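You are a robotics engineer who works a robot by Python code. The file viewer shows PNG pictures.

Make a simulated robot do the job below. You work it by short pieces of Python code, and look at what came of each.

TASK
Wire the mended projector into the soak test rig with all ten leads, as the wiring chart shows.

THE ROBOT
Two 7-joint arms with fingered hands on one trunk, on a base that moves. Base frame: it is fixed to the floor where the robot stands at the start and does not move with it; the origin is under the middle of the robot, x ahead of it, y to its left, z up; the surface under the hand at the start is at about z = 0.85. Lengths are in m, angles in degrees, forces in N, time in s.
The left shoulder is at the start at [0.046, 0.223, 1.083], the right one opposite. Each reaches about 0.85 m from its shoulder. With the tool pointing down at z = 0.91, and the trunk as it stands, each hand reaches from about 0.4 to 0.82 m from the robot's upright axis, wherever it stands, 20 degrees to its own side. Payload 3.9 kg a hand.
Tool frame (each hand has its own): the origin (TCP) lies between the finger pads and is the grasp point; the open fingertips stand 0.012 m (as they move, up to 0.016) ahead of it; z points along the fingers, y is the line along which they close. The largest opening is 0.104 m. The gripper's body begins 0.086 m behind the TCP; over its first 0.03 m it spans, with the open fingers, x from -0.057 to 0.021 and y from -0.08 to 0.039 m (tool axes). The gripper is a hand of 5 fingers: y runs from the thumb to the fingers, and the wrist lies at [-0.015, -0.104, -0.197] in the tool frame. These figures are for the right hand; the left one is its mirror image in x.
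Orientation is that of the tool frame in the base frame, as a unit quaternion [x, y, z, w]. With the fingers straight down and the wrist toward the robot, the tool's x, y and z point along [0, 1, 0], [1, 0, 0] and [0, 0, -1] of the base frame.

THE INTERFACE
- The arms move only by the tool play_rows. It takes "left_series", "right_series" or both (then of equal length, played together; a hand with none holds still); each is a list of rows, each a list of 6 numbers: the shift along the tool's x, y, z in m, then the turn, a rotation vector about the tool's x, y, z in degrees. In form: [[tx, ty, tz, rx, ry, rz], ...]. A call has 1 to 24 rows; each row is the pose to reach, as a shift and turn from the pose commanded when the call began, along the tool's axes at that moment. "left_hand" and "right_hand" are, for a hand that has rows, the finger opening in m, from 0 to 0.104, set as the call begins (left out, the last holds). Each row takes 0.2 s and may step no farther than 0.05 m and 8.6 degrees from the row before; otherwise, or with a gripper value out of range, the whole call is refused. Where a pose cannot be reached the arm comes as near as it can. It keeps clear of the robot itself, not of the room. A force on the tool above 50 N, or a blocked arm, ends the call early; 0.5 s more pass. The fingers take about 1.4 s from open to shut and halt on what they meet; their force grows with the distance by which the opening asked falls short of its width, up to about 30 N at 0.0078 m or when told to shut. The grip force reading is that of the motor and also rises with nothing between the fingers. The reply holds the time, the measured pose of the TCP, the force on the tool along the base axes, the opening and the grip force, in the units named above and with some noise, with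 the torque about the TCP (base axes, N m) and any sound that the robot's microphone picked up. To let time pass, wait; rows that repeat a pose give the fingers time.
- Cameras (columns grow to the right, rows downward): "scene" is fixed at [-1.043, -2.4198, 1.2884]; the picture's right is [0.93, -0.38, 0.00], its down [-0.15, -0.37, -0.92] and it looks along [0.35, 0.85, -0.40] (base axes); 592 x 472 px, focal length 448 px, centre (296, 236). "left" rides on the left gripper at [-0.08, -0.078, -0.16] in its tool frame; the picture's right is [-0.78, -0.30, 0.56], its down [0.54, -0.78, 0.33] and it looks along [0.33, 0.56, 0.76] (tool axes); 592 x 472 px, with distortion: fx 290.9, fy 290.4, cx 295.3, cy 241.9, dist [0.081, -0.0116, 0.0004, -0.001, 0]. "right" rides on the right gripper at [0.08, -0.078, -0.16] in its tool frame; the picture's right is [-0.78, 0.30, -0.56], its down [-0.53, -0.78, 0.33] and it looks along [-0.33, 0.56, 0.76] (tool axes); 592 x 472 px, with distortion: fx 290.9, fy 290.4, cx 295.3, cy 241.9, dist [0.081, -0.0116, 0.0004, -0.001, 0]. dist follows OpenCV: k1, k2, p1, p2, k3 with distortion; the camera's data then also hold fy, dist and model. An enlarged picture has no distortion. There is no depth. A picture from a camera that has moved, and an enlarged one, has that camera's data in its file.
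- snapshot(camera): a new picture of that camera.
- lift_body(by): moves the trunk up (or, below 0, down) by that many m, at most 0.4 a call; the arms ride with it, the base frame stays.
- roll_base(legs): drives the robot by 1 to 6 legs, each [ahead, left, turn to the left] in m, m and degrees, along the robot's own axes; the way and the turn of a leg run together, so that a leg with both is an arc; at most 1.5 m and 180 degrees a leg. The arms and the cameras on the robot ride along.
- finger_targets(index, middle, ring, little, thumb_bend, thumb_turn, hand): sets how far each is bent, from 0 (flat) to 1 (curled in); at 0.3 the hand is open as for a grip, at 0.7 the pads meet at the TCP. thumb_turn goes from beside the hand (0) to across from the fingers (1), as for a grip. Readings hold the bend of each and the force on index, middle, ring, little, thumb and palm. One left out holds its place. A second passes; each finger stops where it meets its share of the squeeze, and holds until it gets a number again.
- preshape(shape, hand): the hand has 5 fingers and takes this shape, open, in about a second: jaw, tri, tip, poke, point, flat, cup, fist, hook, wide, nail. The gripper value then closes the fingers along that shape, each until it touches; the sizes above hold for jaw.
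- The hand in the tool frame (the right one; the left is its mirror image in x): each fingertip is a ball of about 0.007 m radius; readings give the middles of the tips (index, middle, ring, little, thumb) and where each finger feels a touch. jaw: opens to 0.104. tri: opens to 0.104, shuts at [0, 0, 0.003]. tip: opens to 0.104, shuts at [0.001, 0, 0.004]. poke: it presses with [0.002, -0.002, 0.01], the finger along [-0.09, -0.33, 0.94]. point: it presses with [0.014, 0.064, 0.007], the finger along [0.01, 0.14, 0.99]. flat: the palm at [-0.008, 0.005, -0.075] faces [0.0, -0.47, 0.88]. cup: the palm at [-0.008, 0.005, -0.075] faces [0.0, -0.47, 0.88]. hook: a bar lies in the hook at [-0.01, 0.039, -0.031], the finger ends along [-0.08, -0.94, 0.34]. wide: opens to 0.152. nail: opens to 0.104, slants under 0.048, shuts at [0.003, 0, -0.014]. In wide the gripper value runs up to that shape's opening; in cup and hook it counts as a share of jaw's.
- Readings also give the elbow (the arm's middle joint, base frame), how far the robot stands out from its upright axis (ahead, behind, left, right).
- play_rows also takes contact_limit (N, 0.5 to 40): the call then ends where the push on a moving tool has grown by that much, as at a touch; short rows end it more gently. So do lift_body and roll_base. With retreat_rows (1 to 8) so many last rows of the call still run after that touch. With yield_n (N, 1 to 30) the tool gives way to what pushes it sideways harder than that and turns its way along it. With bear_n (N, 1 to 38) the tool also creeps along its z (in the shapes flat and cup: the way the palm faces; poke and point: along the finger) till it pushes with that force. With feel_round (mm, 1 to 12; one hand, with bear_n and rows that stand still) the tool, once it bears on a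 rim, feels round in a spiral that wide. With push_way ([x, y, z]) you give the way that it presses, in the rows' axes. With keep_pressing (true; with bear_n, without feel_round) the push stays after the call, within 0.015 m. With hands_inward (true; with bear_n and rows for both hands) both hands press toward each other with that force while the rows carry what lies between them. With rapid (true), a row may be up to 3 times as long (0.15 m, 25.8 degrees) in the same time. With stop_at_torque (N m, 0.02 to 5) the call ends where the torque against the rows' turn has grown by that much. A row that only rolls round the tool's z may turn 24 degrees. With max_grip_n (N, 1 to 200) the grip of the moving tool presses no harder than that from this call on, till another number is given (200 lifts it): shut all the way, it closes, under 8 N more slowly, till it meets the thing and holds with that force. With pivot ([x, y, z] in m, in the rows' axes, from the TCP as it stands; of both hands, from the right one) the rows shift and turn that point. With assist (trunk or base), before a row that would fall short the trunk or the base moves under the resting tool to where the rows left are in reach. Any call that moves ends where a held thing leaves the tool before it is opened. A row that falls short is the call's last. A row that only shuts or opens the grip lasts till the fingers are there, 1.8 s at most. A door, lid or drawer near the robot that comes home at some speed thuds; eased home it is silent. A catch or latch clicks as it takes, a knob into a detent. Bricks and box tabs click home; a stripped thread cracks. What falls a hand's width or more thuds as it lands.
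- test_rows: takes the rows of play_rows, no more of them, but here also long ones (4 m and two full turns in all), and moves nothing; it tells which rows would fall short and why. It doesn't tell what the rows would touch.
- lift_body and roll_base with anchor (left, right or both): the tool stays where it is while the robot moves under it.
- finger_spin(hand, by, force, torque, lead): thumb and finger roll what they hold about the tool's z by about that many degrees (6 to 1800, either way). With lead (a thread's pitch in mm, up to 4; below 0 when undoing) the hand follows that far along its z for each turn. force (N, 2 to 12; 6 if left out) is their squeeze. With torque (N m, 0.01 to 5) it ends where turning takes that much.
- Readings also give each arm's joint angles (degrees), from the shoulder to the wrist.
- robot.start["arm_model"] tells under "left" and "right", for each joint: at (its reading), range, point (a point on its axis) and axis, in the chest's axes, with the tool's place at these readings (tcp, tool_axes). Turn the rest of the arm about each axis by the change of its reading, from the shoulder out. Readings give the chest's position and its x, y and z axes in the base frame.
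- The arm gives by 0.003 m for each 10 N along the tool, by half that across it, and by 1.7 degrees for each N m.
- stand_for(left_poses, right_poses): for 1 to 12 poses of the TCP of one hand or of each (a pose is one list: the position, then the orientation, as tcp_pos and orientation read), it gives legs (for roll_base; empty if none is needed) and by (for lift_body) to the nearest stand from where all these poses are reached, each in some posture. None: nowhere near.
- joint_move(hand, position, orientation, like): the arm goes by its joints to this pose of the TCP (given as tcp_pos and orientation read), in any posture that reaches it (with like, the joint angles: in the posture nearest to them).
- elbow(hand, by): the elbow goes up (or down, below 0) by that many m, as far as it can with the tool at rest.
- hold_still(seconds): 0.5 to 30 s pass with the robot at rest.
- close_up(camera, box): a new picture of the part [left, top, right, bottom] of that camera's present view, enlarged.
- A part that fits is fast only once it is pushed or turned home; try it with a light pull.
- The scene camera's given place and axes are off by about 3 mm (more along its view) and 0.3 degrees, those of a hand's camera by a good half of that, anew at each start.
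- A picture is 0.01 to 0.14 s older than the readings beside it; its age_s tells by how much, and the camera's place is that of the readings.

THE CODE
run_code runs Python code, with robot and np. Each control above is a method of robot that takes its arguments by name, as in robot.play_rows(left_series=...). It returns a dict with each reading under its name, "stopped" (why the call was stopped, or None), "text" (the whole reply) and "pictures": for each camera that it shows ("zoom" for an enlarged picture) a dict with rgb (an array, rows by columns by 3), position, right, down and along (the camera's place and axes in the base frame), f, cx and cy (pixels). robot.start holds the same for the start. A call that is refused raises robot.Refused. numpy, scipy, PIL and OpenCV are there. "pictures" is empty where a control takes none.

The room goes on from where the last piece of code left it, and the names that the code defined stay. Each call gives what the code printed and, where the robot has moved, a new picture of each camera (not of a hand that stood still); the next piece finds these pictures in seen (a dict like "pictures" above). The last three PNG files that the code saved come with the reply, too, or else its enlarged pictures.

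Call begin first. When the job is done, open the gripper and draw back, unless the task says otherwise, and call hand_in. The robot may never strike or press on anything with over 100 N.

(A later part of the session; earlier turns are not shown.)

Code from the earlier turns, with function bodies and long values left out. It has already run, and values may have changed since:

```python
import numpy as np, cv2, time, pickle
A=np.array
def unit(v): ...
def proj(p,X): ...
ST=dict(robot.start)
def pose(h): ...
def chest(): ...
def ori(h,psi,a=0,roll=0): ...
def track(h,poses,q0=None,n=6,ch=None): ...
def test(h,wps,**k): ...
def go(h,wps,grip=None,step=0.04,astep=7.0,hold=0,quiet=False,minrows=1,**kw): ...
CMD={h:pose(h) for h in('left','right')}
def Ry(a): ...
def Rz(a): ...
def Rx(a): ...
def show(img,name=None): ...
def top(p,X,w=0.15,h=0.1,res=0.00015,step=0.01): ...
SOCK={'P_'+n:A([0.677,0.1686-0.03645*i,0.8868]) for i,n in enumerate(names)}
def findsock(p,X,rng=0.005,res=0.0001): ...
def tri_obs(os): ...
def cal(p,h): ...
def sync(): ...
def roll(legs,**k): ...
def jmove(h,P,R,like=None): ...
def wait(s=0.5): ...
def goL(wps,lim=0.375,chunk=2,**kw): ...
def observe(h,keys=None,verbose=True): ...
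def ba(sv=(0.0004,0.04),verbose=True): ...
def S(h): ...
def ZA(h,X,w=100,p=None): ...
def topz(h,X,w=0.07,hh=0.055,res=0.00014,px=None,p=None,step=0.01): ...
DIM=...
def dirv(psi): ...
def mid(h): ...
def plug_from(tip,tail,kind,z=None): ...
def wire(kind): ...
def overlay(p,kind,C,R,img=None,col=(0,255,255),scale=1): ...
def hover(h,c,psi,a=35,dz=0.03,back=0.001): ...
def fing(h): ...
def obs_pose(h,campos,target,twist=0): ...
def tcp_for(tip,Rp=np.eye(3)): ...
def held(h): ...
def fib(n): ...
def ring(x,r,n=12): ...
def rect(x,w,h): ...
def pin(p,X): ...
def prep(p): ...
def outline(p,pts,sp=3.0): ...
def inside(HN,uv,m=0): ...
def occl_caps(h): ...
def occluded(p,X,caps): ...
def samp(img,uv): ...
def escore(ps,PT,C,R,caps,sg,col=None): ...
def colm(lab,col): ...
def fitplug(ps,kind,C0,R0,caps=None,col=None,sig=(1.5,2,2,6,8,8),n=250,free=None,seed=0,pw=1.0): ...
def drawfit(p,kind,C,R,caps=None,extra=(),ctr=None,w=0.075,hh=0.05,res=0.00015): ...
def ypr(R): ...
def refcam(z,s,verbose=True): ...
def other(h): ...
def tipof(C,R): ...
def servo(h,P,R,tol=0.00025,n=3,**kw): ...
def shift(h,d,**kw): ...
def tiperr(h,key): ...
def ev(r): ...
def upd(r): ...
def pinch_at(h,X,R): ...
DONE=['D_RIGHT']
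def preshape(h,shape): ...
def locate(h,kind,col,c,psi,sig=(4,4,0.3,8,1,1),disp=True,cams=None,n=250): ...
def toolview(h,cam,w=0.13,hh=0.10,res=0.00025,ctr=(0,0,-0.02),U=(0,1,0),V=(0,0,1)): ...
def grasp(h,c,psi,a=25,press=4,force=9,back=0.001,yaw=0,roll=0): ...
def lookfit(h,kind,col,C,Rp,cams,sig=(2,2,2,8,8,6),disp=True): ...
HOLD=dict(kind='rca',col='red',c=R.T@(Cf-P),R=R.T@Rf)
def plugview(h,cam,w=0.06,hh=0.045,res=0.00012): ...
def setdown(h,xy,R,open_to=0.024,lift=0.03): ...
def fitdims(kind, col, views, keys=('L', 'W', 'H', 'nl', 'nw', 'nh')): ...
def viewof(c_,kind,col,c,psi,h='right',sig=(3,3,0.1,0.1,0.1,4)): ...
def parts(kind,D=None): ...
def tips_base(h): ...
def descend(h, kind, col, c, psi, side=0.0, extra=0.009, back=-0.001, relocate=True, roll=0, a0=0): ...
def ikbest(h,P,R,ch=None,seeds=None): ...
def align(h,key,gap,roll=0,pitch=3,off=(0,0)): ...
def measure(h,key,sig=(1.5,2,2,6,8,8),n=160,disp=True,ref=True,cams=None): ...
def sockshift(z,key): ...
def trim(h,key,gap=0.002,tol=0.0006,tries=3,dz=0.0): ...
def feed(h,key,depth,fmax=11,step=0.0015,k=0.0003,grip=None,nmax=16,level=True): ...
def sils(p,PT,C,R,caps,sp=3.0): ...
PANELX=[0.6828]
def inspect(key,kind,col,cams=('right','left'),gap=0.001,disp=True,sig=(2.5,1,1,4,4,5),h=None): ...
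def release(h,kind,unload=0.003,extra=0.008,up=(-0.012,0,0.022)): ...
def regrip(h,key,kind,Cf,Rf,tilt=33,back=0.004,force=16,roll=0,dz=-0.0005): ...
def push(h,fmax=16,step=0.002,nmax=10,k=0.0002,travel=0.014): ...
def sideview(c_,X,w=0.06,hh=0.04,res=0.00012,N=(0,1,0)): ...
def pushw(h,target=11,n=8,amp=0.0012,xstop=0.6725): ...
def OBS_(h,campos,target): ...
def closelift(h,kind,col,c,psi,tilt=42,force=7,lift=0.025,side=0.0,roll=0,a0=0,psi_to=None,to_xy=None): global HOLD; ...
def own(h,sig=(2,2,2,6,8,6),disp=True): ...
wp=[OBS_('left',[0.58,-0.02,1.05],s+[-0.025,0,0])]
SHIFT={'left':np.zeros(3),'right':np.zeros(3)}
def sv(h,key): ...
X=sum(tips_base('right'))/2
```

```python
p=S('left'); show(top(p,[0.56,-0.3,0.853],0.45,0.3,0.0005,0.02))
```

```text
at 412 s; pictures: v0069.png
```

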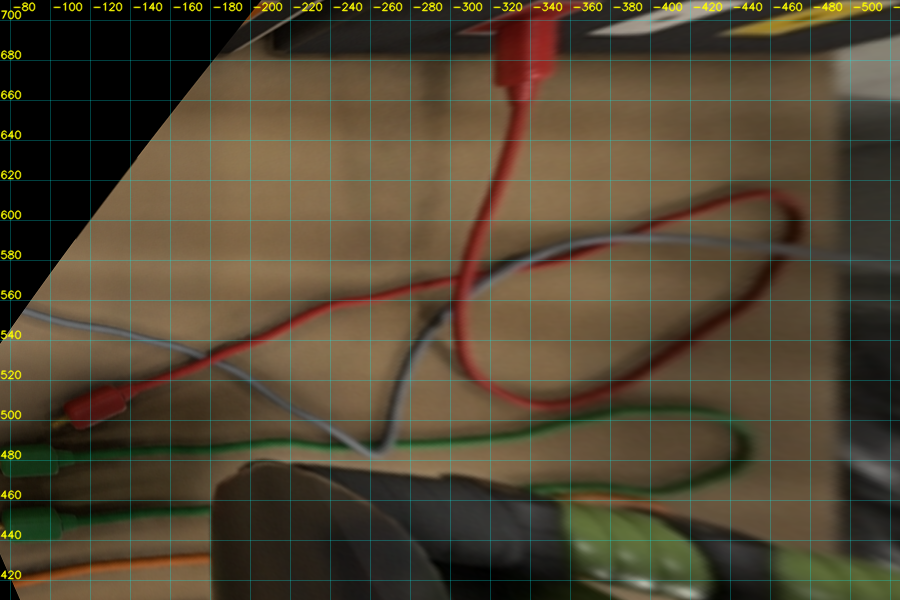

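```python
P,R=pose('right'); X=P+R@mid('right'); Rp=Rz(8)@Ry(36); HOLD['c']=R.T@(X-Rp[:,0]*0.005-P); HOLD['R']=R.T@Rp
own('right',sig=(3,2,2,6,8,8),disp=False)
R=ori('right',-5,33)
go('right',[pinch_at('right',[0.632,-0.405,0.93],R),pinch_at('right',[0.632,-0.40,0.878],R)],step=0.015,grip=0.0,max_grip_n=4,hold=1)
r=shift('right',[0,0,-0.0165],step=0.003,contact_limit=5); fing('right')
X=sum(tips_base('right'))/2
go('right',[pinch_at('right',[X[0],X[1],0.8605],ori('right',-5,17))],astep=4,hold=1); fing('right')
shift('right',[-0.005,0,0.03],grip=0.0,max_grip_n=7,step=0.008,hold=1); wait()
P,R=pose('right'); X=P+R@mid('right'); Rp=Rz(0)@Ry(8); HOLD['c']=R.T@(X-Rp[:,0]*0.004-P); HOLD['R']=R.T@Rp
own('right',sig=(3,2,2,6,8,8),disp=False)
show(np.hstack([sideview('right',X,N=(0,0,1)),sideview('left',X+[0,0.006,0])]))
```

```text
in hand: pinch in plug frame mm [ 5.7 -1.7  1. ] ypr [ -1.8 -35.5  -4.9] rel tilt 68.4 28.6
right P=[ 0.632  -0.4023  0.8814] F=[-0.3, 0.0, 0.2] gap=0.0017 gf=3.8 q=[100.8, 16.0, -108.6, 78.9, -122.7, 100.0, -10.2]
right P=[ 0.6319 -0.4     0.8642] F=[-0.1, 0.4, 3.1] gap=0.0013 gf=4.1 q=[99.1, 15.5, -109.3, 78.0, -123.7, 98.8, -9.3]
tips tool [0.0006 0.0092 0.0048] [ 0.0005 -0.0099  0.0031] base [ 0.6342 -0.4094  0.8605] [ 0.6349 -0.3903  0.8619]
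touch [[0.0014, 0.0069, 0.0054], None, None, None, [0.0002, -0.0079, 0.0033]] ff [4.9, 0.1, 0.0, 0.0, 5.1, 0.0] gap 0.0013 F [-0.1, 0.4, 3.1]
right P=[ 0.6339 -0.4003  0.8636] F=[0.9, 0.5, 1.8] gap=0.0013 gf=4.2 q=[99.1, 11.6, -106.2, 63.7, -113.0, 100.6, -27.8]
tips tool [0.0006 0.0092 0.0048] [ 0.0005 -0.0099  0.0031] base [ 0.635  -0.4096  0.8592] [ 0.6362 -0.3906  0.8608]
touch [[0.0011, 0.0072, 0.0043], None, None, None, [-0.0001, -0.0074, 0.0033]] ff [4.6, 0.0, 0.0, 0.0, 5.1, 0.1] gap 0.0013 F [0.9, 0.5, 1.8]
right P=[ 0.6284 -0.4019  0.8924] F=[-0.1, 0.2, 0.2] gap=0.0011 gf=7.0 q=[102.0, 12.9, -105.1, 66.6, -111.7, 103.3, -27.9]
in hand: pinch in plug frame mm [ 8.8 -1.5  3. ] ypr [  2.3 -19.5   4.8] rel tilt 36.4 9.5
at 419 s; pictures: scene, right, v0070.png
```

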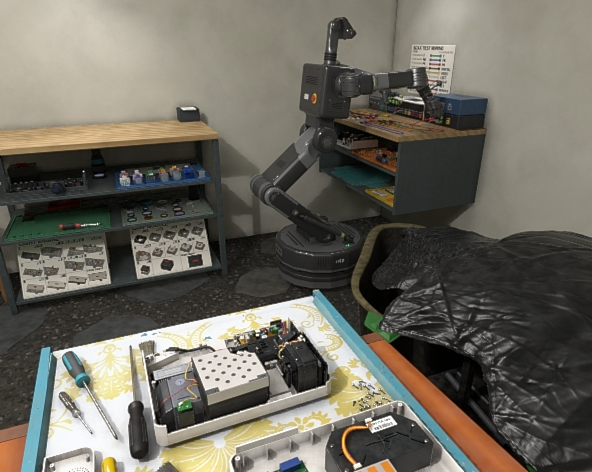

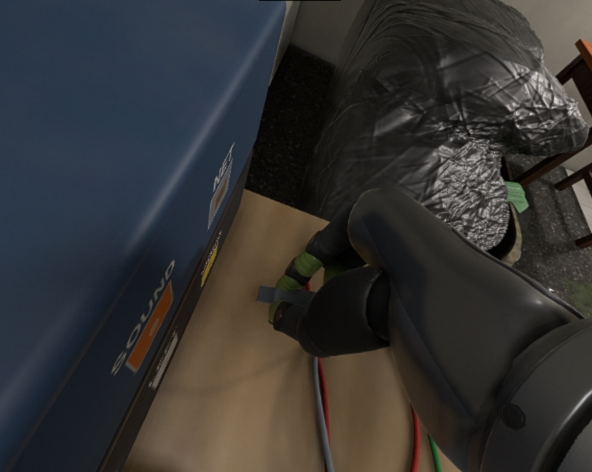

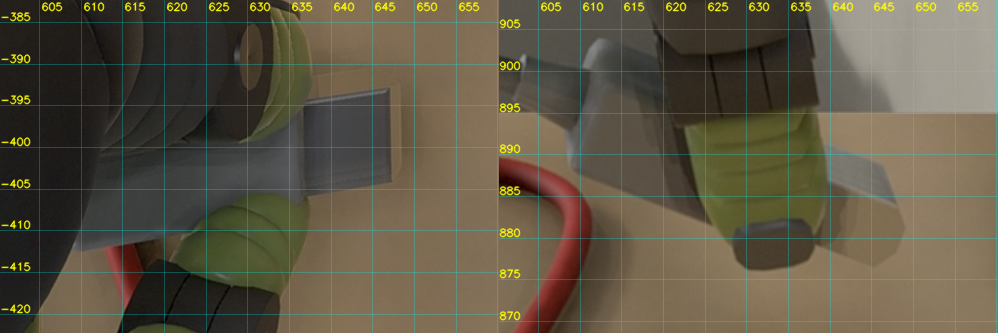

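```python
def sockshift2(z,key,prev,span=(0,-0.001,0.001,-0.002,0.002,-0.003,0.003)):
    s=SOCK[key]; o=z['position']+prev; zz=dict(z); zz['position']=o; best=None
    if s[0]-o[0]<0.010: return None
    for dx in span:
        d=unit(s+[dx,0,0]-o); g=o+d*(s[0]-o[0])/d[0]; r=findsock(zz,g,rng=0.005,res=0.00015)
        if r and (best is None or r[1]>best[1]): best=r
        if best and best[1]>0.8: break
    if best is None or best[1]<0.62: return None
    d=unit(best[0]-o); e=s-best[0]; return prev+e-d*(d@e),best[1]
def reference(c_,key,p,skip_target=False,maxjump=0.005):
    cand=sorted([k for k in SOCK if k[0]==key[0] and k not in DONE and not(skip_target and k==key)],key=lambda k:abs(SOCK[k][1]-SOCK[key][1]))[:3]
    got=[]
    for k in cand:
        u,v=proj(p,SOCK[k])
        if not(10<u<582 and 10<v<462) or abs(SOCK[k][1]-SOCK[key][1])>0.13: continue
        r=sockshift2(ZA(c_,SOCK[k],110,p),k,SHIFT[c_])
        if r and np.linalg.norm(r[0]-SHIFT[c_])<maxjump: got.append((k,r[0],r[1]))
    if not got: print(c_,'keeps old shift'); return
    E=A([g[1] for g in got]); w=A([(g[2]-0.55)**2*(3 if g[0]==key else 1) for g in got]); b=E[np.argmax(w)]
    ok=np.linalg.norm(E-b,axis=1)<0.0009; SHIFT[c_]=(E[ok]*w[ok,None]).sum(0)/w[ok].sum()
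    if not ok.all(): print(c_,'refs disagree',[(g[0],(g[1]*1000).round(1),round(g[2],2)) for g in got])
def measure(h,key,sig=(1.5,2,2,6,8,8),n=150,disp=True,ref='both',cams=None):
    s=SOCK[key]; C,Rp=held(h); ctr=C+Rp[:,0]*0.012; near=tiperr(h,key)[0]>-0.0045; PANELX[0]=s[0]-0.0003
    ps=[]
    for c_ in cams or (h,other(h)):
        p=S(c_); d=np.linalg.norm(ctr-p['position'])
        if ref=='both' or (ref=='own' and c_==h): reference(c_,key,p,skip_target=near,maxjump=0.003 if near else 0.006)
        z=dict(ZA(c_,ctr,max(99,0.085/d*291*(1+((proj(p,ctr)[0]-295)/291)**2)**.5),p)); z['position']=z['position']+SHIFT[c_]; ps.append(z)
    Cc,rr=occl_caps(h); caps=(Cc+SHIFT[h],rr)
    Cf,Rf,sc=fitplug(ps,HOLD['kind'],C,Rp,caps,HOLD['col'],sig=sig,n=n)
    P,R=pose(h); HOLD['c']=R.T@(Cf-P); HOLD['R']=R.T@Rf; HOLD['score']=sc
    print('tip-sock',((tipof(Cf,Rf)-s)*1000).round(2),'ypr',ypr(Rf),'score',round(sc),'moved',((Cf-C)*1000).round(1),'shifts',[(v*1000).round(1).tolist() for v in SHIFT.values()])
    HOLD['ps']=ps; HOLD['img']=np.hstack([drawfit(p,HOLD['kind'],Cf,Rf,caps,[s],ctr=Cf+Rf[:,0]*0.012,w=0.07,hh=0.04) for p in ps])
    if disp: show(HOLD['img'])
    return Cf,Rf
def nudge(h,key,x,tol=0.0005,n=3,off=(0,0)):
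    # bring the tip to depth x on the axis, judged by the arm's readings
    for i in range(n):
        e=tiperr(h,key)-[x,off[0],off[1]]
        if np.abs(e[1:]).max()<tol and abs(e[0])<0.0015: break
        shift(h,-e*(1 if i==0 else 0.75),hold=2,quiet=True,step=0.004)
    return tiperr(h,key)
def probe(h,key,xmax=0.0045,fmax=3.5):
    for i in range(8):
        e=tiperr(h,key); lat=-0.5*e[1:] if e[0]<0 else [0,0]
        shift(h,[0.0015,lat[0],lat[1]],hold=2,quiet=True); F=A(ST[h+'_force']); e=tiperr(h,key)
        print('  probe',(e*1000).round(1),'F',F)
        if -F[0]>fmax or e[0]>xmax: break
def enter(h,key,tries=3,need=0.0018):
    for t in range(tries):
        nudge(h,key,-0.003); measure(h,key,sig=(1.2,1.2,1.2,2.5,3,3),disp=False,ref='own')
        nudge(h,key,-0.0018,n=2); probe(h,key)
        measure(h,key,sig=(1.5,1.2,1.2,3,4,3),disp=False,ref='own'); e=tiperr(h,key)
        if e[0]>need and np.abs(e[1:]).max()<0.002: show(HOLD['img']); return True
        shift(h,[-0.005,0,0],hold=1,quiet=True)
    show(HOLD['img']); return False
s=SOCK['M_NET']
go('right',[tcp_for([0.64,-0.405,0.93],Ry(8)),tcp_for(s+[-0.02,0,0])],step=0.02,astep=5); wait()
measure('right','M_NET',sig=(2,2,2,5,7,5),disp=False)
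align('right','M_NET',0.008,pitch=0); wait()
measure('right','M_NET',sig=(1.5,1.5,1.5,3,4,4)); fing('right')
```

```text
right P=[ 0.6438 -0.4144  0.9631] F=[1.2, 0.3, 0.3] gap=0.0018 gf=7.3 q=[112.9, 14.8, -114.7, 78.4, -114.9, 99.9, -11.2]
tip-sock [-17.46  -2.73   0.54] ypr [-4.   0.2 -1.7] score 11 moved [1.5 0.7 2. ] shifts [[-0.1, -0.3, 1.2], [-1.8, -2.3, -0.0]]
servo err mm [-1.1   0.08 -0.01] F [0.4, 0.4, -1.0]
tip-sock [-8.44 -4.16 -1.32] ypr [ 0.4  0.1 -0.7] score 39 moved [ 0.7 -4.4 -1.5] shifts [[-0.1, -0.3, 1.2], [-0.4, -1.5, 0.2]]
tips tool [0.0017 0.0093 0.0042] [ 0.     -0.009   0.0028] base [ 0.6556 -0.4224  0.9603] [ 0.6543 -0.404   0.9603]
touch [[0.0005, 0.0079, 0.0037], None, None, None, [0.0004, -0.0071, 0.0031]] ff [7.6, 0.1, 0.1, 0.0, 7.7, 0.0] gap 0.0019 F [-0.1, 0.1, 0.3]
at 424 s; pictures: scene, right, v0071.png
```

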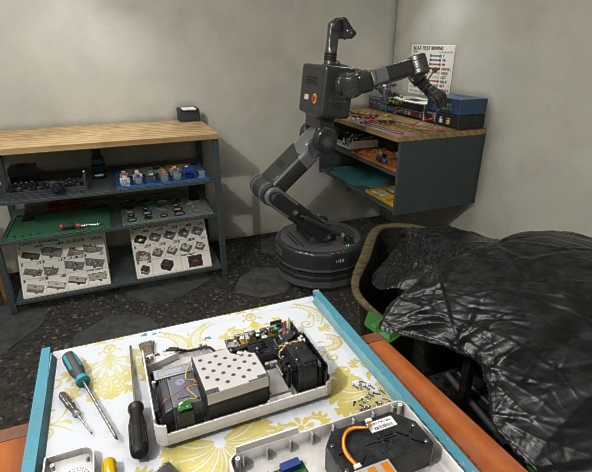

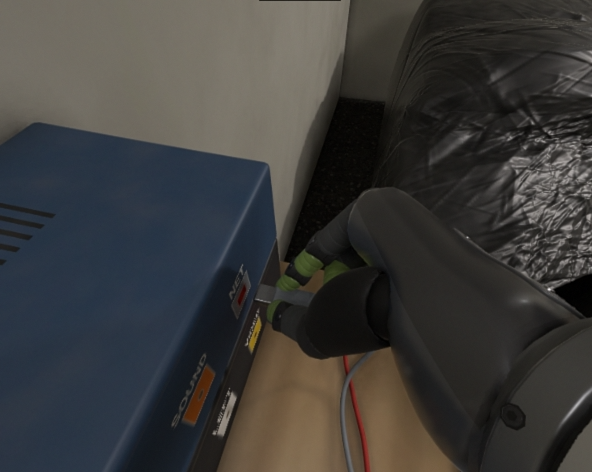

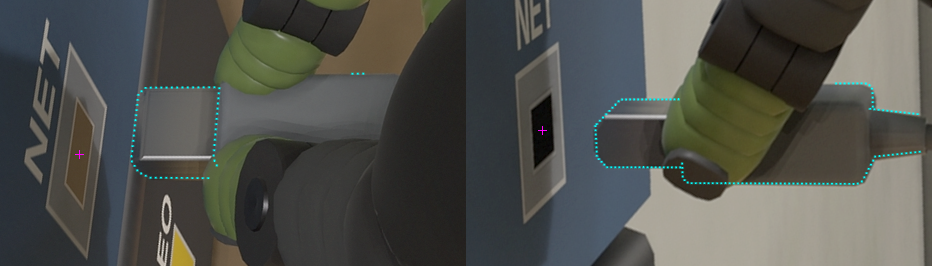

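```python
def enter(h,key,tries=3,need=0.0018):
    for t in range(tries):
        nudge(h,key,-0.005 if t==0 else -0.003); measure(h,key,sig=(1.2,1.2,1.2,2.5,3,3),disp=False)
        nudge(h,key,-0.002,n=2); probe(h,key)
        measure(h,key,sig=(1.5,1.2,1.2,3,4,3),disp=False); e=tiperr(h,key)
        if e[0]>need and np.abs(e[1:]).max()<0.002: show(HOLD['img']); return True
        shift(h,[-0.005,0,0],hold=1,quiet=True)
    show(HOLD['img']); return False
print(enter('right','M_NET',tries=2)); fing('right')
```

```text
tip-sock [-5.37 -1.41 -0.94] ypr [ 0.3 -0.1 -0.7] score 20 moved [-0.  -0.8 -0.3] shifts [[-0.1, -0.3, 1.2], [-0.2, -1.8, 0.4]]
  probe [-0.6 -1.   0.5] F [ 1.1 -0.3 -0.7]
  probe [ 1.4  0.4 -0.8] F [-1.1 -1.2 -0.1]
  probe [ 1.9 -0.5  0.5] F [-1.7 -1.2 -1.1]
  probe [ 3.   0.1 -0.7] F [-2.5 -1.4 -0.2]
  probe [ 3.6 -0.4  0.5] F [-3.2 -2.   0.8]
  probe [ 5.3 -0.1  0.1] F [-3.8 -1.8 -0.2]
tip-sock [ 3.67  0.05 -0.28] ypr [-0.5 -0.4 -0.8] score 13 moved [-1.7  0.5 -0.3] shifts [[-0.1, -0.3, 1.2], [-0.7, -1.2, 0.2]]
True
tips tool [0.0012 0.0102 0.005 ] [-0.0009 -0.0072  0.0034] base [ 0.6695 -0.4184  0.9613] [ 0.6676 -0.4009  0.9611]
touch [[0.0016, 0.0094, 0.0053], None, None, None, [-0.0011, -0.0057, 0.0034]] ff [8.3, 0.0, 0.0, 0.0, 6.7, 0.0] gap 0.0006 F [-3.8, -1.8, -0.2]
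at 432 s; pictures: scene, right, v0072.png
```

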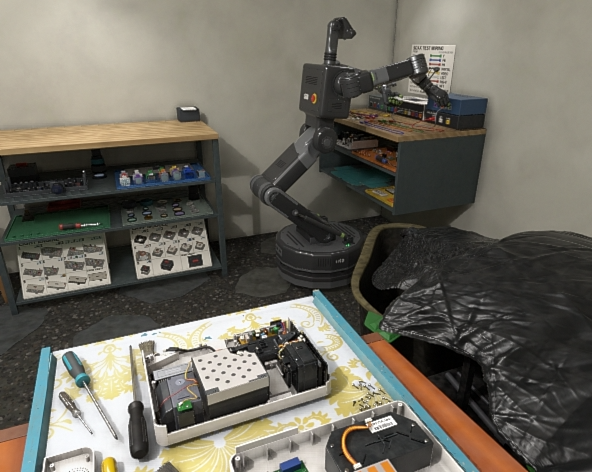

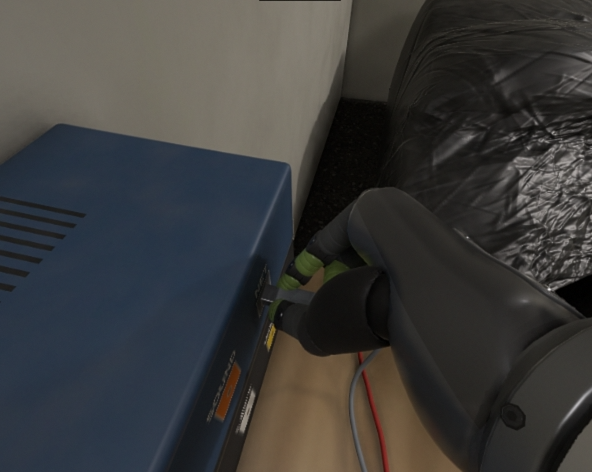

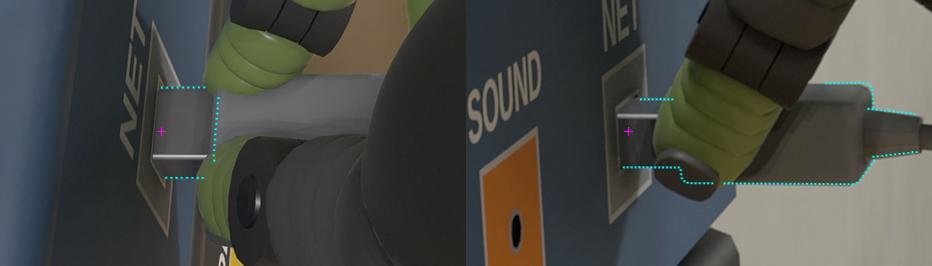

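```python
def feed(h,key,depth,fmax=10,step=0.0015,grip=None,nmax=8,xmid=None):
    F=A(ST[h+'_force']); xm=xmid or SOCK[key][0]-0.0095
    for i in range(nmax):
        e=tiperr(h,key); d=A([step,0,0]); d[1:]=np.clip(-0.3*e[1:]+0.00015*np.where(np.abs(F[1:])>1.2,F[1:],0),-0.0006,0.0006)
        kw=dict(grip=0.0,max_grip_n=grip) if grip else {}
        r=shift(h,d,hold=2,quiet=True,**kw); F=A(ST[h+'_force']); e=tiperr(h,key); m=sum(tips_base(h))/2+SHIFT[h]
        print('  feed',(e*1000).round(1),'F',F,'ff',ST[h+'_finger forces'][0],ev(r),r['stopped'] or '')
        if r['stopped'] or e[0]>depth or -F[0]>fmax or m[0]>xm: break
feed('right','M_NET',0.009,grip=9)
measure('right','M_NET',sig=(2,1,1,3,4,3)); fing('right')
```

```text
feed [ 6.2 -0.7  1.5] F [-3.2 -1.8 -0.4] ff 10.2 [] 
  feed [ 6.6 -0.4  0.1] F [-4.9 -1.3  1.5] ff 10.1 [] 
  feed [ 7.8 -1.   0.3] F [-7.6 -0.6  0.3] ff 10.0 [] 
  feed [ 7.2 -0.5 -0.4] F [-8.1 -1.3  0. ] ff 10.3 [] 
  feed [ 9.  -0.2  0.9] F [-10.8  -2.2   1.4] ff 10.6 [] 
tip-sock [ 8.28  0.08 -1.15] ypr [ 0.8 -2.3 -2.8] score 13 moved [-0.7 -0.4 -1.2] shifts [[-0.1, -0.3, 1.2], [-0.5, -1.2, 0.2]]
tips tool [0.0008 0.0105 0.0049] [-0.0009 -0.0072  0.0034] base [ 0.6745 -0.4189  0.9624] [ 0.673  -0.4011  0.9623]
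touch [[0.001, 0.0094, 0.0048], None, None, None, [-0.0017, -0.0055, 0.0028]] ff [10.6, 0.1, 0.0, 0.0, 9.0, 0.0] gap 0.0008 F [-10.8, -2.2, 1.4]
at 436 s; pictures: scene, right, v0073.png
```

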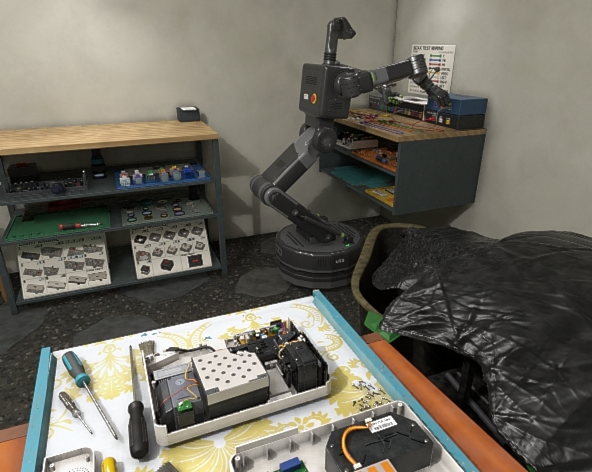

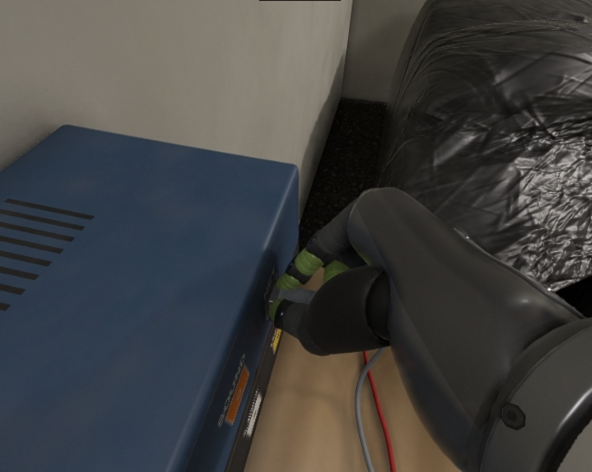

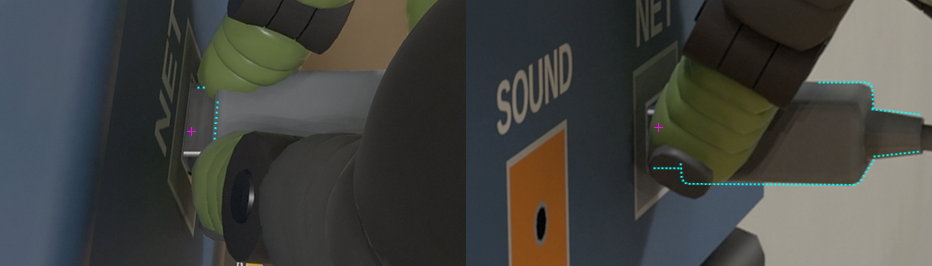

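```python
def reseat(h,key,kind,depth,force=20,tilt=33,extra=0.008,dz=0.002,unload=0.004,roll=0,back=0.005):
    D=DIM[kind]; s=SOCK[key]
    shift(h,[-unload,0,0],hold=1,quiet=True); shift(h,[0,0,0],grip=D['W']+extra,hold=2,quiet=True)
    X=s+[depth-D['nl']-D['L']/2-back,0,dz]-SHIFT[h]*[1,1,0]; R=ori(h,0,tilt,roll)
    Pn=X-R@mid(h); Pm,Rm=pose(h); Pc,Rc=CMD[h]
    go(h,[(Pc+Pn-Pm,R@Rm.T@Rc)],quiet=True,hold=2,astep=4,step=0.006)
    for i in range(2):
        e=Pn-pose(h)[0]
        if np.abs(e).max()>0.0009: shift(h,e*0.8,hold=2,quiet=True)
    print('regrip err',((pose(h)[0]-Pn)*1000).round(1),'F',ST[h+'_force'])
    shift(h,[0,0,0],grip=0.0,max_grip_n=force,hold=3,quiet=True); print('  F',ST[h+'_force'],'ff',ST[h+'_finger forces'],'gap',ST[h+'_finger_gap'])
def gapnow(h,key,kind,col,gap=0.001,disp=False):
    s=SOCK[key]; D=DIM[kind]; C=s+[-D['L']/2-gap,0,0]; ps=[]
    for c_ in(h,other(h)):
        p=S(c_); reference(c_,key,p,skip_target=True,maxjump=0.004); d=np.linalg.norm(C-p['position']); z=dict(ZA(c_,C,max(99,0.085/d*291),p)); z['position']=z['position']+SHIFT[c_]; ps.append(z)
    Cc,rr=occl_caps(h); caps=(Cc+SHIFT[h],rr)
    Cf,Rf,sc=fitplug(ps,kind,C,np.eye(3),caps,col,sig=(2,0.8,0.8,2.5,2.5,4),n=130)
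    front=Cf+Rf[:,0]*D['L']/2-s; print(key,'front-sock mm',(front*1000).round(2),ypr(Rf),round(sc),'shifts',[(v*1000).round(1).tolist() for v in SHIFT.values()])
    if disp: show(np.hstack([drawfit(p,kind,Cf,Rf,caps,[s],ctr=Cf+[0.006,0,0],w=0.056,hh=0.032,res=0.00012) for p in ps]))
    return -front[0]
reseat('right','M_NET','net',0.0083)
push('right',fmax=14.5,step=0.002)
sv('right','M_NET')
```

```text
regrip err [ 0.7 -0.1 -0.6] F [0.4, -0.4, 0.6]
  F [1.3, 0.4, 0.4] ff [19.0, 0.0, 0.0, 0.0, 19.3, 0.0] gap 0.0095
dx 2.4 mid [ 0.6631 -0.411   0.9608] F [-2.   0.9 -0.3] ff 18.4 [] 
dx 2.1 mid [ 0.6628 -0.4118  0.9601] F [-6.3  1.2  0.9] ff 19.0 [] 
dx 2.6 mid [ 0.6626 -0.4115  0.9603] F [-10.2  -0.6   0.6] ff 20.1 [] 
dx 3.6 mid [ 0.6632 -0.4113  0.9611] F [-12.3  -0.7   0. ] ff 19.9 [] 
dx 3.9 mid [ 0.6635 -0.4114  0.9612] F [-15.3  -0.1   0.6] ff 19.3 []
at 445 s; pictures: scene, right, v0074.png
```

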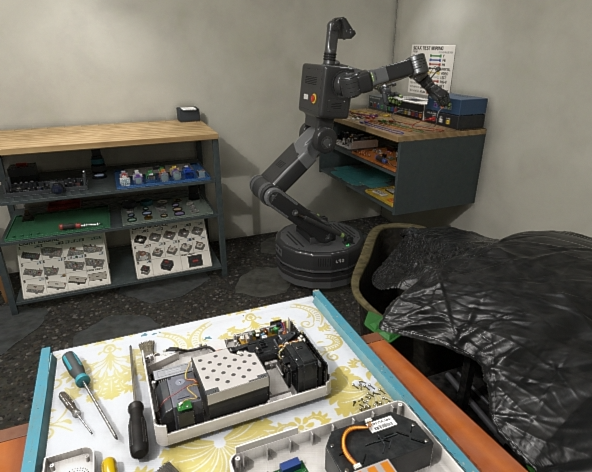

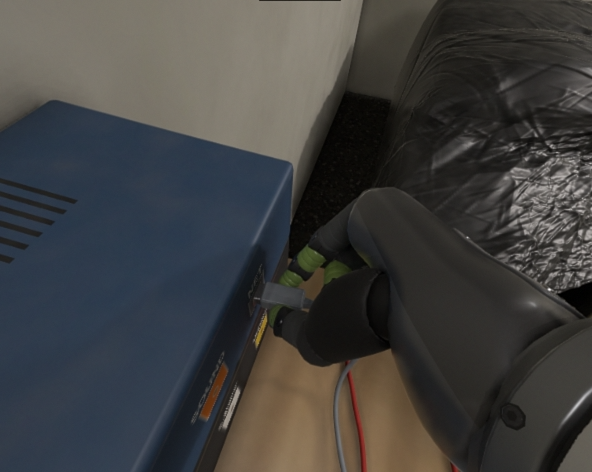

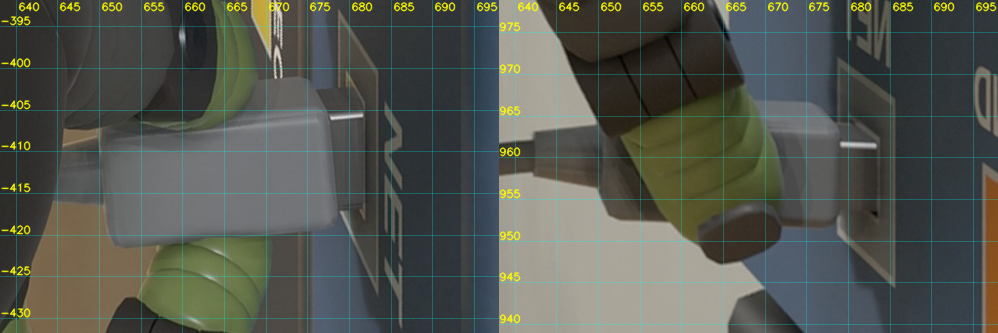

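```python
x0=pose('right')[0][0]
for d in([0,0.0012,0],[0.001,0.0005,0],[0.001,0,0.0007],[0.001,0,-0.001]):
    r=shift('right',d,hold=2,quiet=True); m=sum(tips_base('right'))/2; print(m,ST['right_force'],ev(r))
    if pose('right')[0][0]-x0>0.003 or ST['right_force'][0]<-19: break
sv('right','M_NET')
```

```text
[ 0.6678 -0.4101  0.9605] [-10.4, -1.0, -0.7] []
at 446 s; pictures: scene, v0075.png
```

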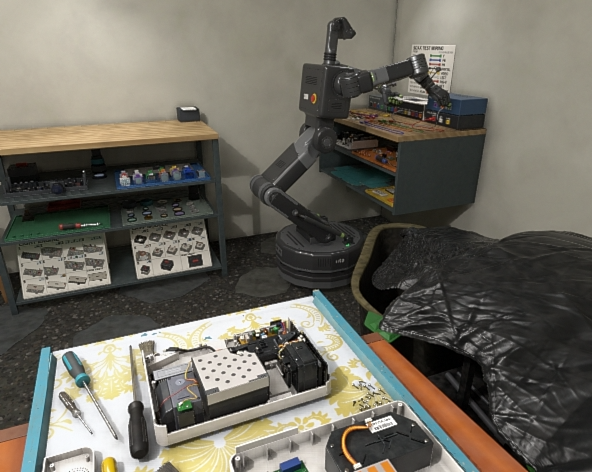

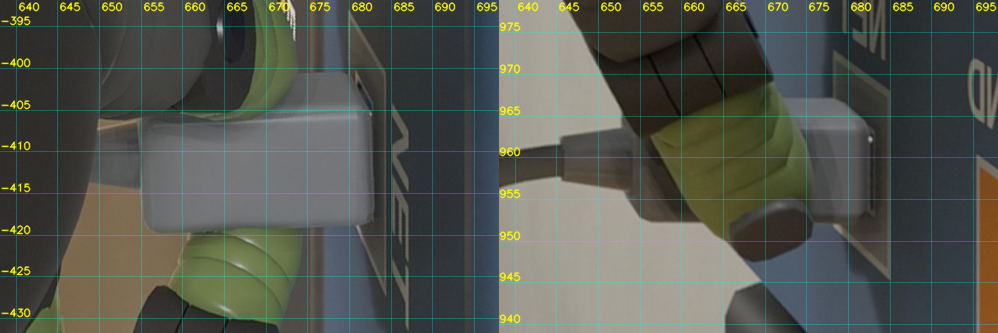

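```python
shift('right',[0.0015,0,0],hold=2,quiet=True); print(ST['right_force'])
release('right','net',unload=0.007,up=(-0.02,0,0.025)); DONE.append('M_NET')
gapnow('right','M_NET','net','grey',gap=0.0005,disp=True)
wp=[OBS_('left',[0.56,0.24,1.05],[0.64,-0.1,0.88])]; go('left',wp)
go('right',[([0.56,-0.35,1.02],ori('right',40,25)),([0.50,-0.17,0.97],ori('right',95,15))]); wait()
p=S('right'); show(top(p,[0.53,-0.1,0.857],0.45,0.3,0.0005,0.02))
```

```text
[-13.6, -1.1, -0.1]
F before opening [-1.7, 0.6, -0.1]
M_NET front-sock mm [-0.64  0.22  0.76] [0.5 0.2 3.8] 96 shifts [[-0.2, -0.1, 0.5], [-1.0, -1.4, 0.1]]
left P=[0.497  0.0835 0.9537] F=[0.0, 0.2, 0.7] gap=0.0076 gf=0.1 q=[111.8, 70.9, -115.4, 81.2, -36.2, 72.7, -85.6]
right P=[ 0.5016 -0.1705  0.9699] F=[0.1, 0.7, -0.2] gap=0.022 gf=0.1 q=[116.6, 17.1, -104.2, 103.1, -110.4, 60.8, -83.9]
at 457 s; pictures: scene, right, left, v0076.png, v0077.png
```

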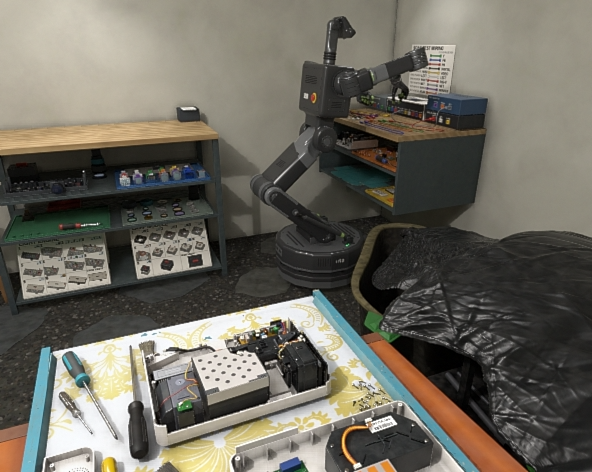

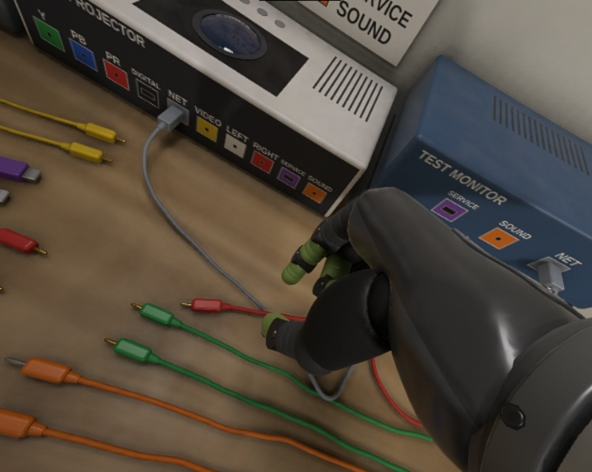

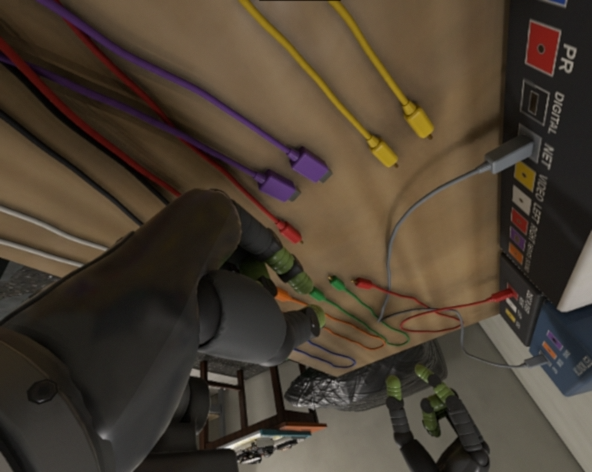

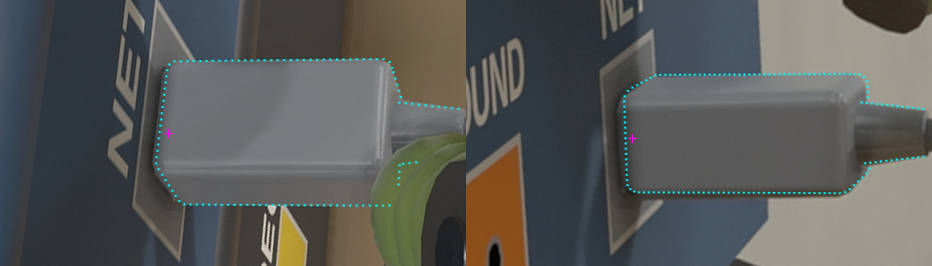

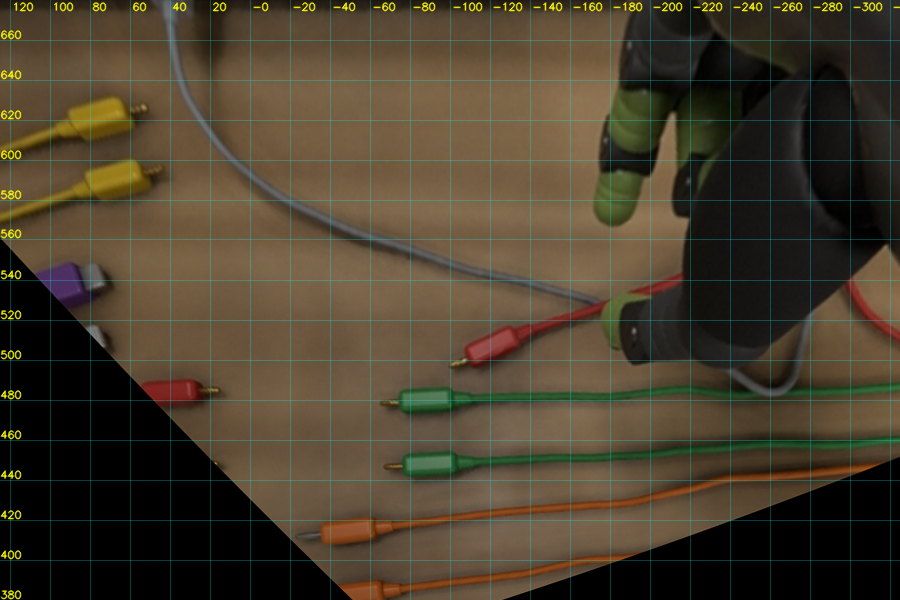

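```python
def chest_at(y,yaw=0,x=0,dz=0):
    cp,cR=chest(); b=ST['robot x, y, heading']; Rr=Rz(yaw-b[2])
    return A([x,y,0])+Rr@(cp-A([b[0],b[1],0]))+[0,0,dz],Rr@cR
sR=[[100,10,-100,70,-125,100,-15]]; sL=[[111,70,-115,81,-36,72,-85],[70,50,-60,90,-64,68,-57]]
for y,yaw in((-0.24,0),(-0.16,0),(-0.12,0),(-0.2,10),(-0.16,10)):
    ch=chest_at(y,yaw); print(y,yaw)
    for ro in(0,20,-20): print('  R roll',ro,ikbest('right',[0.67,-0.088,0.886],ori('right',0,33,ro),ch,sR))
    for sd in sL: print('  L',ikbest('left',*OBS_('left',[0.58,0.25,1.03],[0.66,-0.088,0.883]),ch,[sd]))
print(ori('right',0,33,20))
```

```text
-0.24 0
  R roll 0 (array([  89.,  -22.,  -90.,   37., -142.,   85.,  -23.]), np.float64(44.2), array([ 0.3321, -0.3172,  1.0656]))
  R roll 20 (array([  91.,  -22.,  -90.,   32., -128.,   79.,  -18.]), np.float64(21.7), array([ 0.3335, -0.3172,  1.0789]))
  R roll -20 (array([  84.,  -22.,  -90.,   41., -158.,   90.,  -33.]), np.float64(64.4), array([ 0.3287, -0.3173,  1.0449]))
  L (array([ 106.,   66., -114.,   73.,  -31.,   73.,  -91.]), np.float64(0.0), array([0.1847, 0.2792, 1.1207]))
  L (array([ 66.,  64., -52.,  73., -57.,  86., -78.]), np.float64(0.0), array([0.1795, 0.2739, 1.0326]))
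-0.16 0
  R roll 0 (array([  89.,  -22.,  -90.,   30., -142.,   93.,  -28.]), np.float64(14.7), array([ 0.3324, -0.2372,  1.0682]))
  R roll 20 (array([  94.,  -16.,  -94.,   35., -121.,   86.,  -20.]), np.float64(0.0), array([ 0.3471, -0.268 ,  1.09  ]))
  R roll -20 (array([  84.,  -22.,  -90.,   35., -159.,   98.,  -36.]), np.float64(33.7), array([ 0.3286, -0.2373,  1.0447]))
  L (array([ 107.,   64., -114.,   85.,  -33.,   62.,  -83.]), np.float64(0.0), array([0.1966, 0.3526, 1.1258]))
  L (array([ 67.,  62., -57.,  85., -58.,  76., -68.]), np.float64(0.0), array([0.1892, 0.3485, 1.0307]))
-0.12 0
  R roll 0 (array([  89.,  -22.,  -90.,   26., -141.,   95.,  -31.]), np.float64(1.3), array([ 0.3325, -0.1972,  1.0692]))
  R roll 20 (array([  94.,   -7.,  -94.,   48., -122.,   88.,  -17.]), np.float64(0.0), array([ 0.3613, -0.2798,  1.0919]))
  R roll -20 (array([  84.,  -22.,  -90.,   31., -160.,  100.,  -37.]), np.float64(19.4), array([ 0.3286, -0.1973,  1.0443]))
  L (array([ 107.,   61., -114.,   89.,  -34.,   56.,  -78.]), np.float64(0.0), array([0.2086, 0.3853, 1.129 ]))
  L (array([ 68.,  60., -58.,  89., -61.,  72., -63.]), np.float64(0.0), array([0.2001, 0.3813, 1.0269]))
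-0.2 10
  R roll 0 (array([  90.,  -22.,  -90.,   20., -140.,   96.,  -28.]), np.float64(5.6), array([ 0.341 , -0.2183,  1.0707]))
  R roll 20 (array([  94.,   -6.,  -94.,   44., -121.,   91.,  -12.]), np.float64(0.0), array([ 0.3842, -0.2965,  1.0912]))
  R roll -20 (array([  85.,  -22.,  -90.,   25., -157.,  101.,  -35.]), np.float64(24.7), array([ 0.3378, -0.2189,  1.0485]))
  L (array([ 102.,   48., -110.,   68.,  -29.,   70.,  -89.]), np.float64(0.0), array([0.1857, 0.2977, 1.1211]))
  L (array([ 75.,  46., -60.,  68., -61.,  85., -75.]), np.float64(0.0), array([0.1808, 0.2902, 1.0244]))
-0.16 10
  R roll 0 (array([  94.,  -13., -103.,   34., -126.,   99.,  -22.]), np.float64(0.0), array([ 0.3697, -0.2234,  1.0862]))
  R roll 20 (array([  94.,    2.,  -94.,   56., -122.,   92.,  -10.]), np.float64(0.0), array([ 0.3979, -0.3048,  1.0929]))
  R roll -20 (array([  85.,  -22.,  -90.,   20., -157.,  103.,  -37.]), np.float64(10.6), array([ 0.3376, -0.179 ,  1.0474]))
  L (array([ 103.,   47., -110.,   74.,  -30.,   65.,  -85.]), np.float64(0.0), array([0.1915, 0.3333, 1.1242]))
  L (array([ 74.,  45., -60.,  74., -62.,  80., -69.]), np.float64(0.0), array([0.1854, 0.3256, 1.0203]))
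[[ 0.8387  0.      0.5446]
 [-0.1863 -0.9397  0.2868]
 [ 0.5118 -0.342  -0.7881]]
at 457 s; pictures: none, as the robot has not moved
```

```python
def stand(y,yaw,x=0.0,anchor='both'):
    b=ST['robot x, y, heading']; dth=yaw-b[2]; d=A([x-b[0],y-b[1],0]); th=np.radians(dth)
    loc=Rz(-b[2]-dth/2)@d; k=1 if abs(th)<1e-3 else (th/2)/np.sin(th/2)
    kw=dict(anchor=anchor) if anchor else {}
    roll([[float(loc[0]*k),float(loc[1]*k),float(dth)]],**kw); print('elbows',ST['left_elbow'],ST['right_elbow'])
stand(-0.18,15)
def hoverfind(h,kind,col,xy,psi,via=None):
    R=ori(h,psi,0); X=A([xy[0],xy[1],0.89])-dirv(psi)*0.003
    wp=(via or [])+[(X+[0,0,0.03]-R@mid(h),R),(X-R@mid(h),R)]
    t=test(h,wp).split('\n')[0]; assert 'every' in t,t
    go(h,wp,grip=DIM[kind]['W']+0.009); wait()
    return locate(h,kind,col,xy,psi,sig=(3,3,0.3,6,1,1),n=180)
c,psi=hoverfind('right','rca','red',[0.507,-0.121],111)
```

```text
base None [-0.0019, -0.1768, 14.7] [0.61, 0.406, 0.505, 0.519]
elbows [0.1672, 0.3138, 1.1456] [0.3622, -0.5448, 1.2038]
right P=[ 0.5087 -0.1245  0.8943] F=[-0.5, 0.5, 0.3] gap=0.0209 gf=0.1 q=[115.6, 31.5, -114.9, 113.2, -119.4, 62.9, -93.6]
plug at [ 0.5065 -0.1218  0.8567] [115.    0.1  -2.4] 71.3
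at 461 s; pictures: scene, right, v0078.png
```

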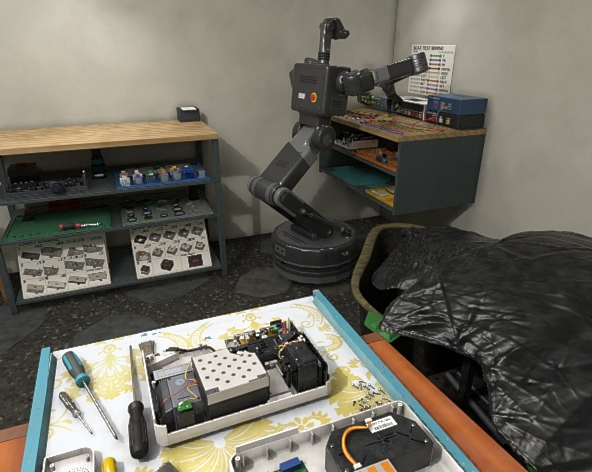

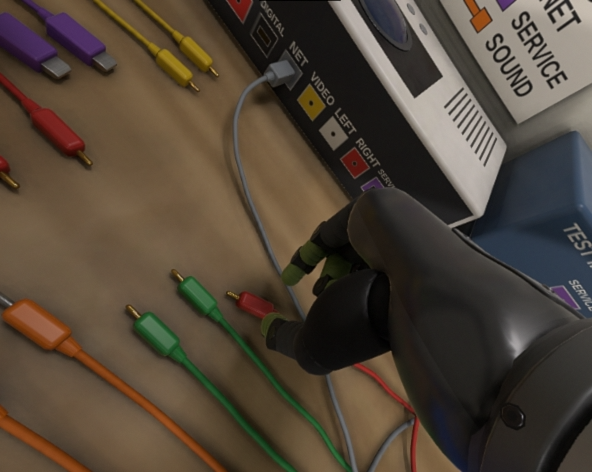

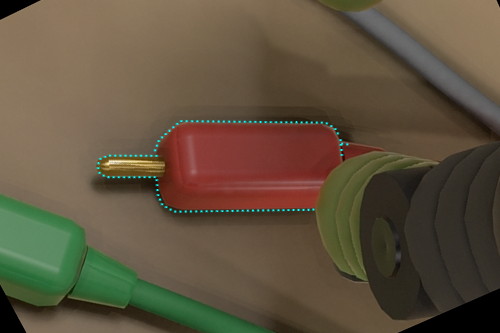

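```python
def approach(h,key,via,obs=None,pitch=0,roll=None):
    s=SOCK[key]; wp=[tcp_for(p,Rz(a)) for p,a in via]+[tcp_for(s+[-0.02,0,0],Rx(roll or 0))]
    t=test(h,wp).split('\n')[0]; assert 'every' in t,t
    go(h,wp,step=0.02,astep=5); fing(h)
    if obs is not None:
        o=other(h); wo=[OBS_(o,obs,s+[-0.02,0,0])]; t=test(o,wo).split('\n')[0]; assert 'every' in t,t
        el=track(o,wo)[0][2]; assert el[1]<0.37,el
        go(o,wo); print('elbow',ST[o+'_elbow'])
    wait(); SHIFT['left']=np.zeros(3); SHIFT['right']=np.zeros(3)
    measure(h,key,sig=(2.5,2.5,2.5,6,7,6),disp=False,n=220)
    align(h,key,0.009,pitch=pitch,roll=0 if HOLD['kind'] not in('rca','jack') else None); wait()
    measure(h,key,sig=(2,2,2,4,4,4),n=180)
c,psi,ok=descend('right','rca','red',c,psi,back=0.002); assert ok
closelift('right','rca','red',c,psi); wait(); own('right',disp=False)
approach('right','P_RIGHT',[([0.53,-0.09,0.90],90),([0.61,-0.08,0.895],35)],obs=[0.57,0.25,1.03])
```

```text
plug at [ 0.5074 -0.1213  0.8569] [114.5  -0.2  -0.5] 54.5
down: index z 0.8584 thumb z 0.8599 None xy err [-1.092   0.1524]
tips tool [0.0008 0.0095 0.0048] [-0.0008 -0.0131  0.003 ] base [ 0.5157 -0.1172  0.8592] [ 0.4958 -0.1281  0.8608]
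touch [[0.0021, 0.0076, 0.0079], None, None, None, [0.0008, -0.007, 0.0037]] ff [8.2, 0.0, 0.0, 0.1, 4.9, 0.1] gap 0.0048 F [1.8, 0.3, 4.8]
after lean F [0.4, -0.7, 0.5] [3.2, 0.0, 0.0, 0.0, 3.3, 0.1]
tips tool [0.0008 0.0079 0.0042] [ 0.0011 -0.0102  0.0023] base [ 0.5143 -0.1211  0.8851] [ 0.4982 -0.1296  0.8867]
touch [[0.0015, 0.0059, 0.0041], None, None, None, [0.0007, -0.0058, 0.0032]] ff [6.0, 0.1, 0.0, 0.0, 6.0, 0.1] gap 0.004 F [0.4, 0.3, -1.1]
in hand: pinch in plug frame mm [-1.8  1.1  1.7] ypr [119.9  14.5 -10.5] rel tilt 27.4 48.2
right P=[ 0.6354 -0.0894  0.8871] F=[0.6, -0.5, -0.7] gap=0.004 gf=7.1 q=[100.3, -1.0, -104.6, 52.9, -107.5, 102.4, -7.6]
tips tool [0.001  0.0069 0.0039] [ 0.0009 -0.0111  0.0035] base [ 0.6374 -0.0959  0.883 ] [ 0.6388 -0.0783  0.8862]
touch [[0.001, 0.0062, 0.0043], None, None, None, [0.0024, -0.0063, 0.0026]] ff [5.9, 0.1, 0.0, 0.0, 5.9, 0.0] gap 0.004 F [0.6, -0.5, -0.7]
left P=[0.5172 0.0827 0.9425] F=[0.0, -0.4, 0.1] gap=0.0076 gf=0.1 q=[104.9, 41.4, -113.0, 71.3, -26.2, 64.6, -87.1]
elbow [0.1737, 0.3084, 1.1286]
tip-sock [-19.44   0.51  -3.37] ypr [ 1.7 -2.  14.5] score 113 moved [ 1.9  0.3 -2. ] shifts [[1.9, -0.2, 2.0], [1.2, -0.6, 0.4]]
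servo err mm [ 0.21  3.23 -0.27] F [-0.4, 0.2, -0.5]
tip-sock [-8.06  2.13 -0.24] ypr [ 0.5  2.1 18.2] score 109 moved [ 0.5 -0.9 -0.6] shifts [[1.8, -0.2, 2.0], [-0.7, -1.7, 0.2]]
at 490 s; pictures: scene, right, left, v0079.png
```

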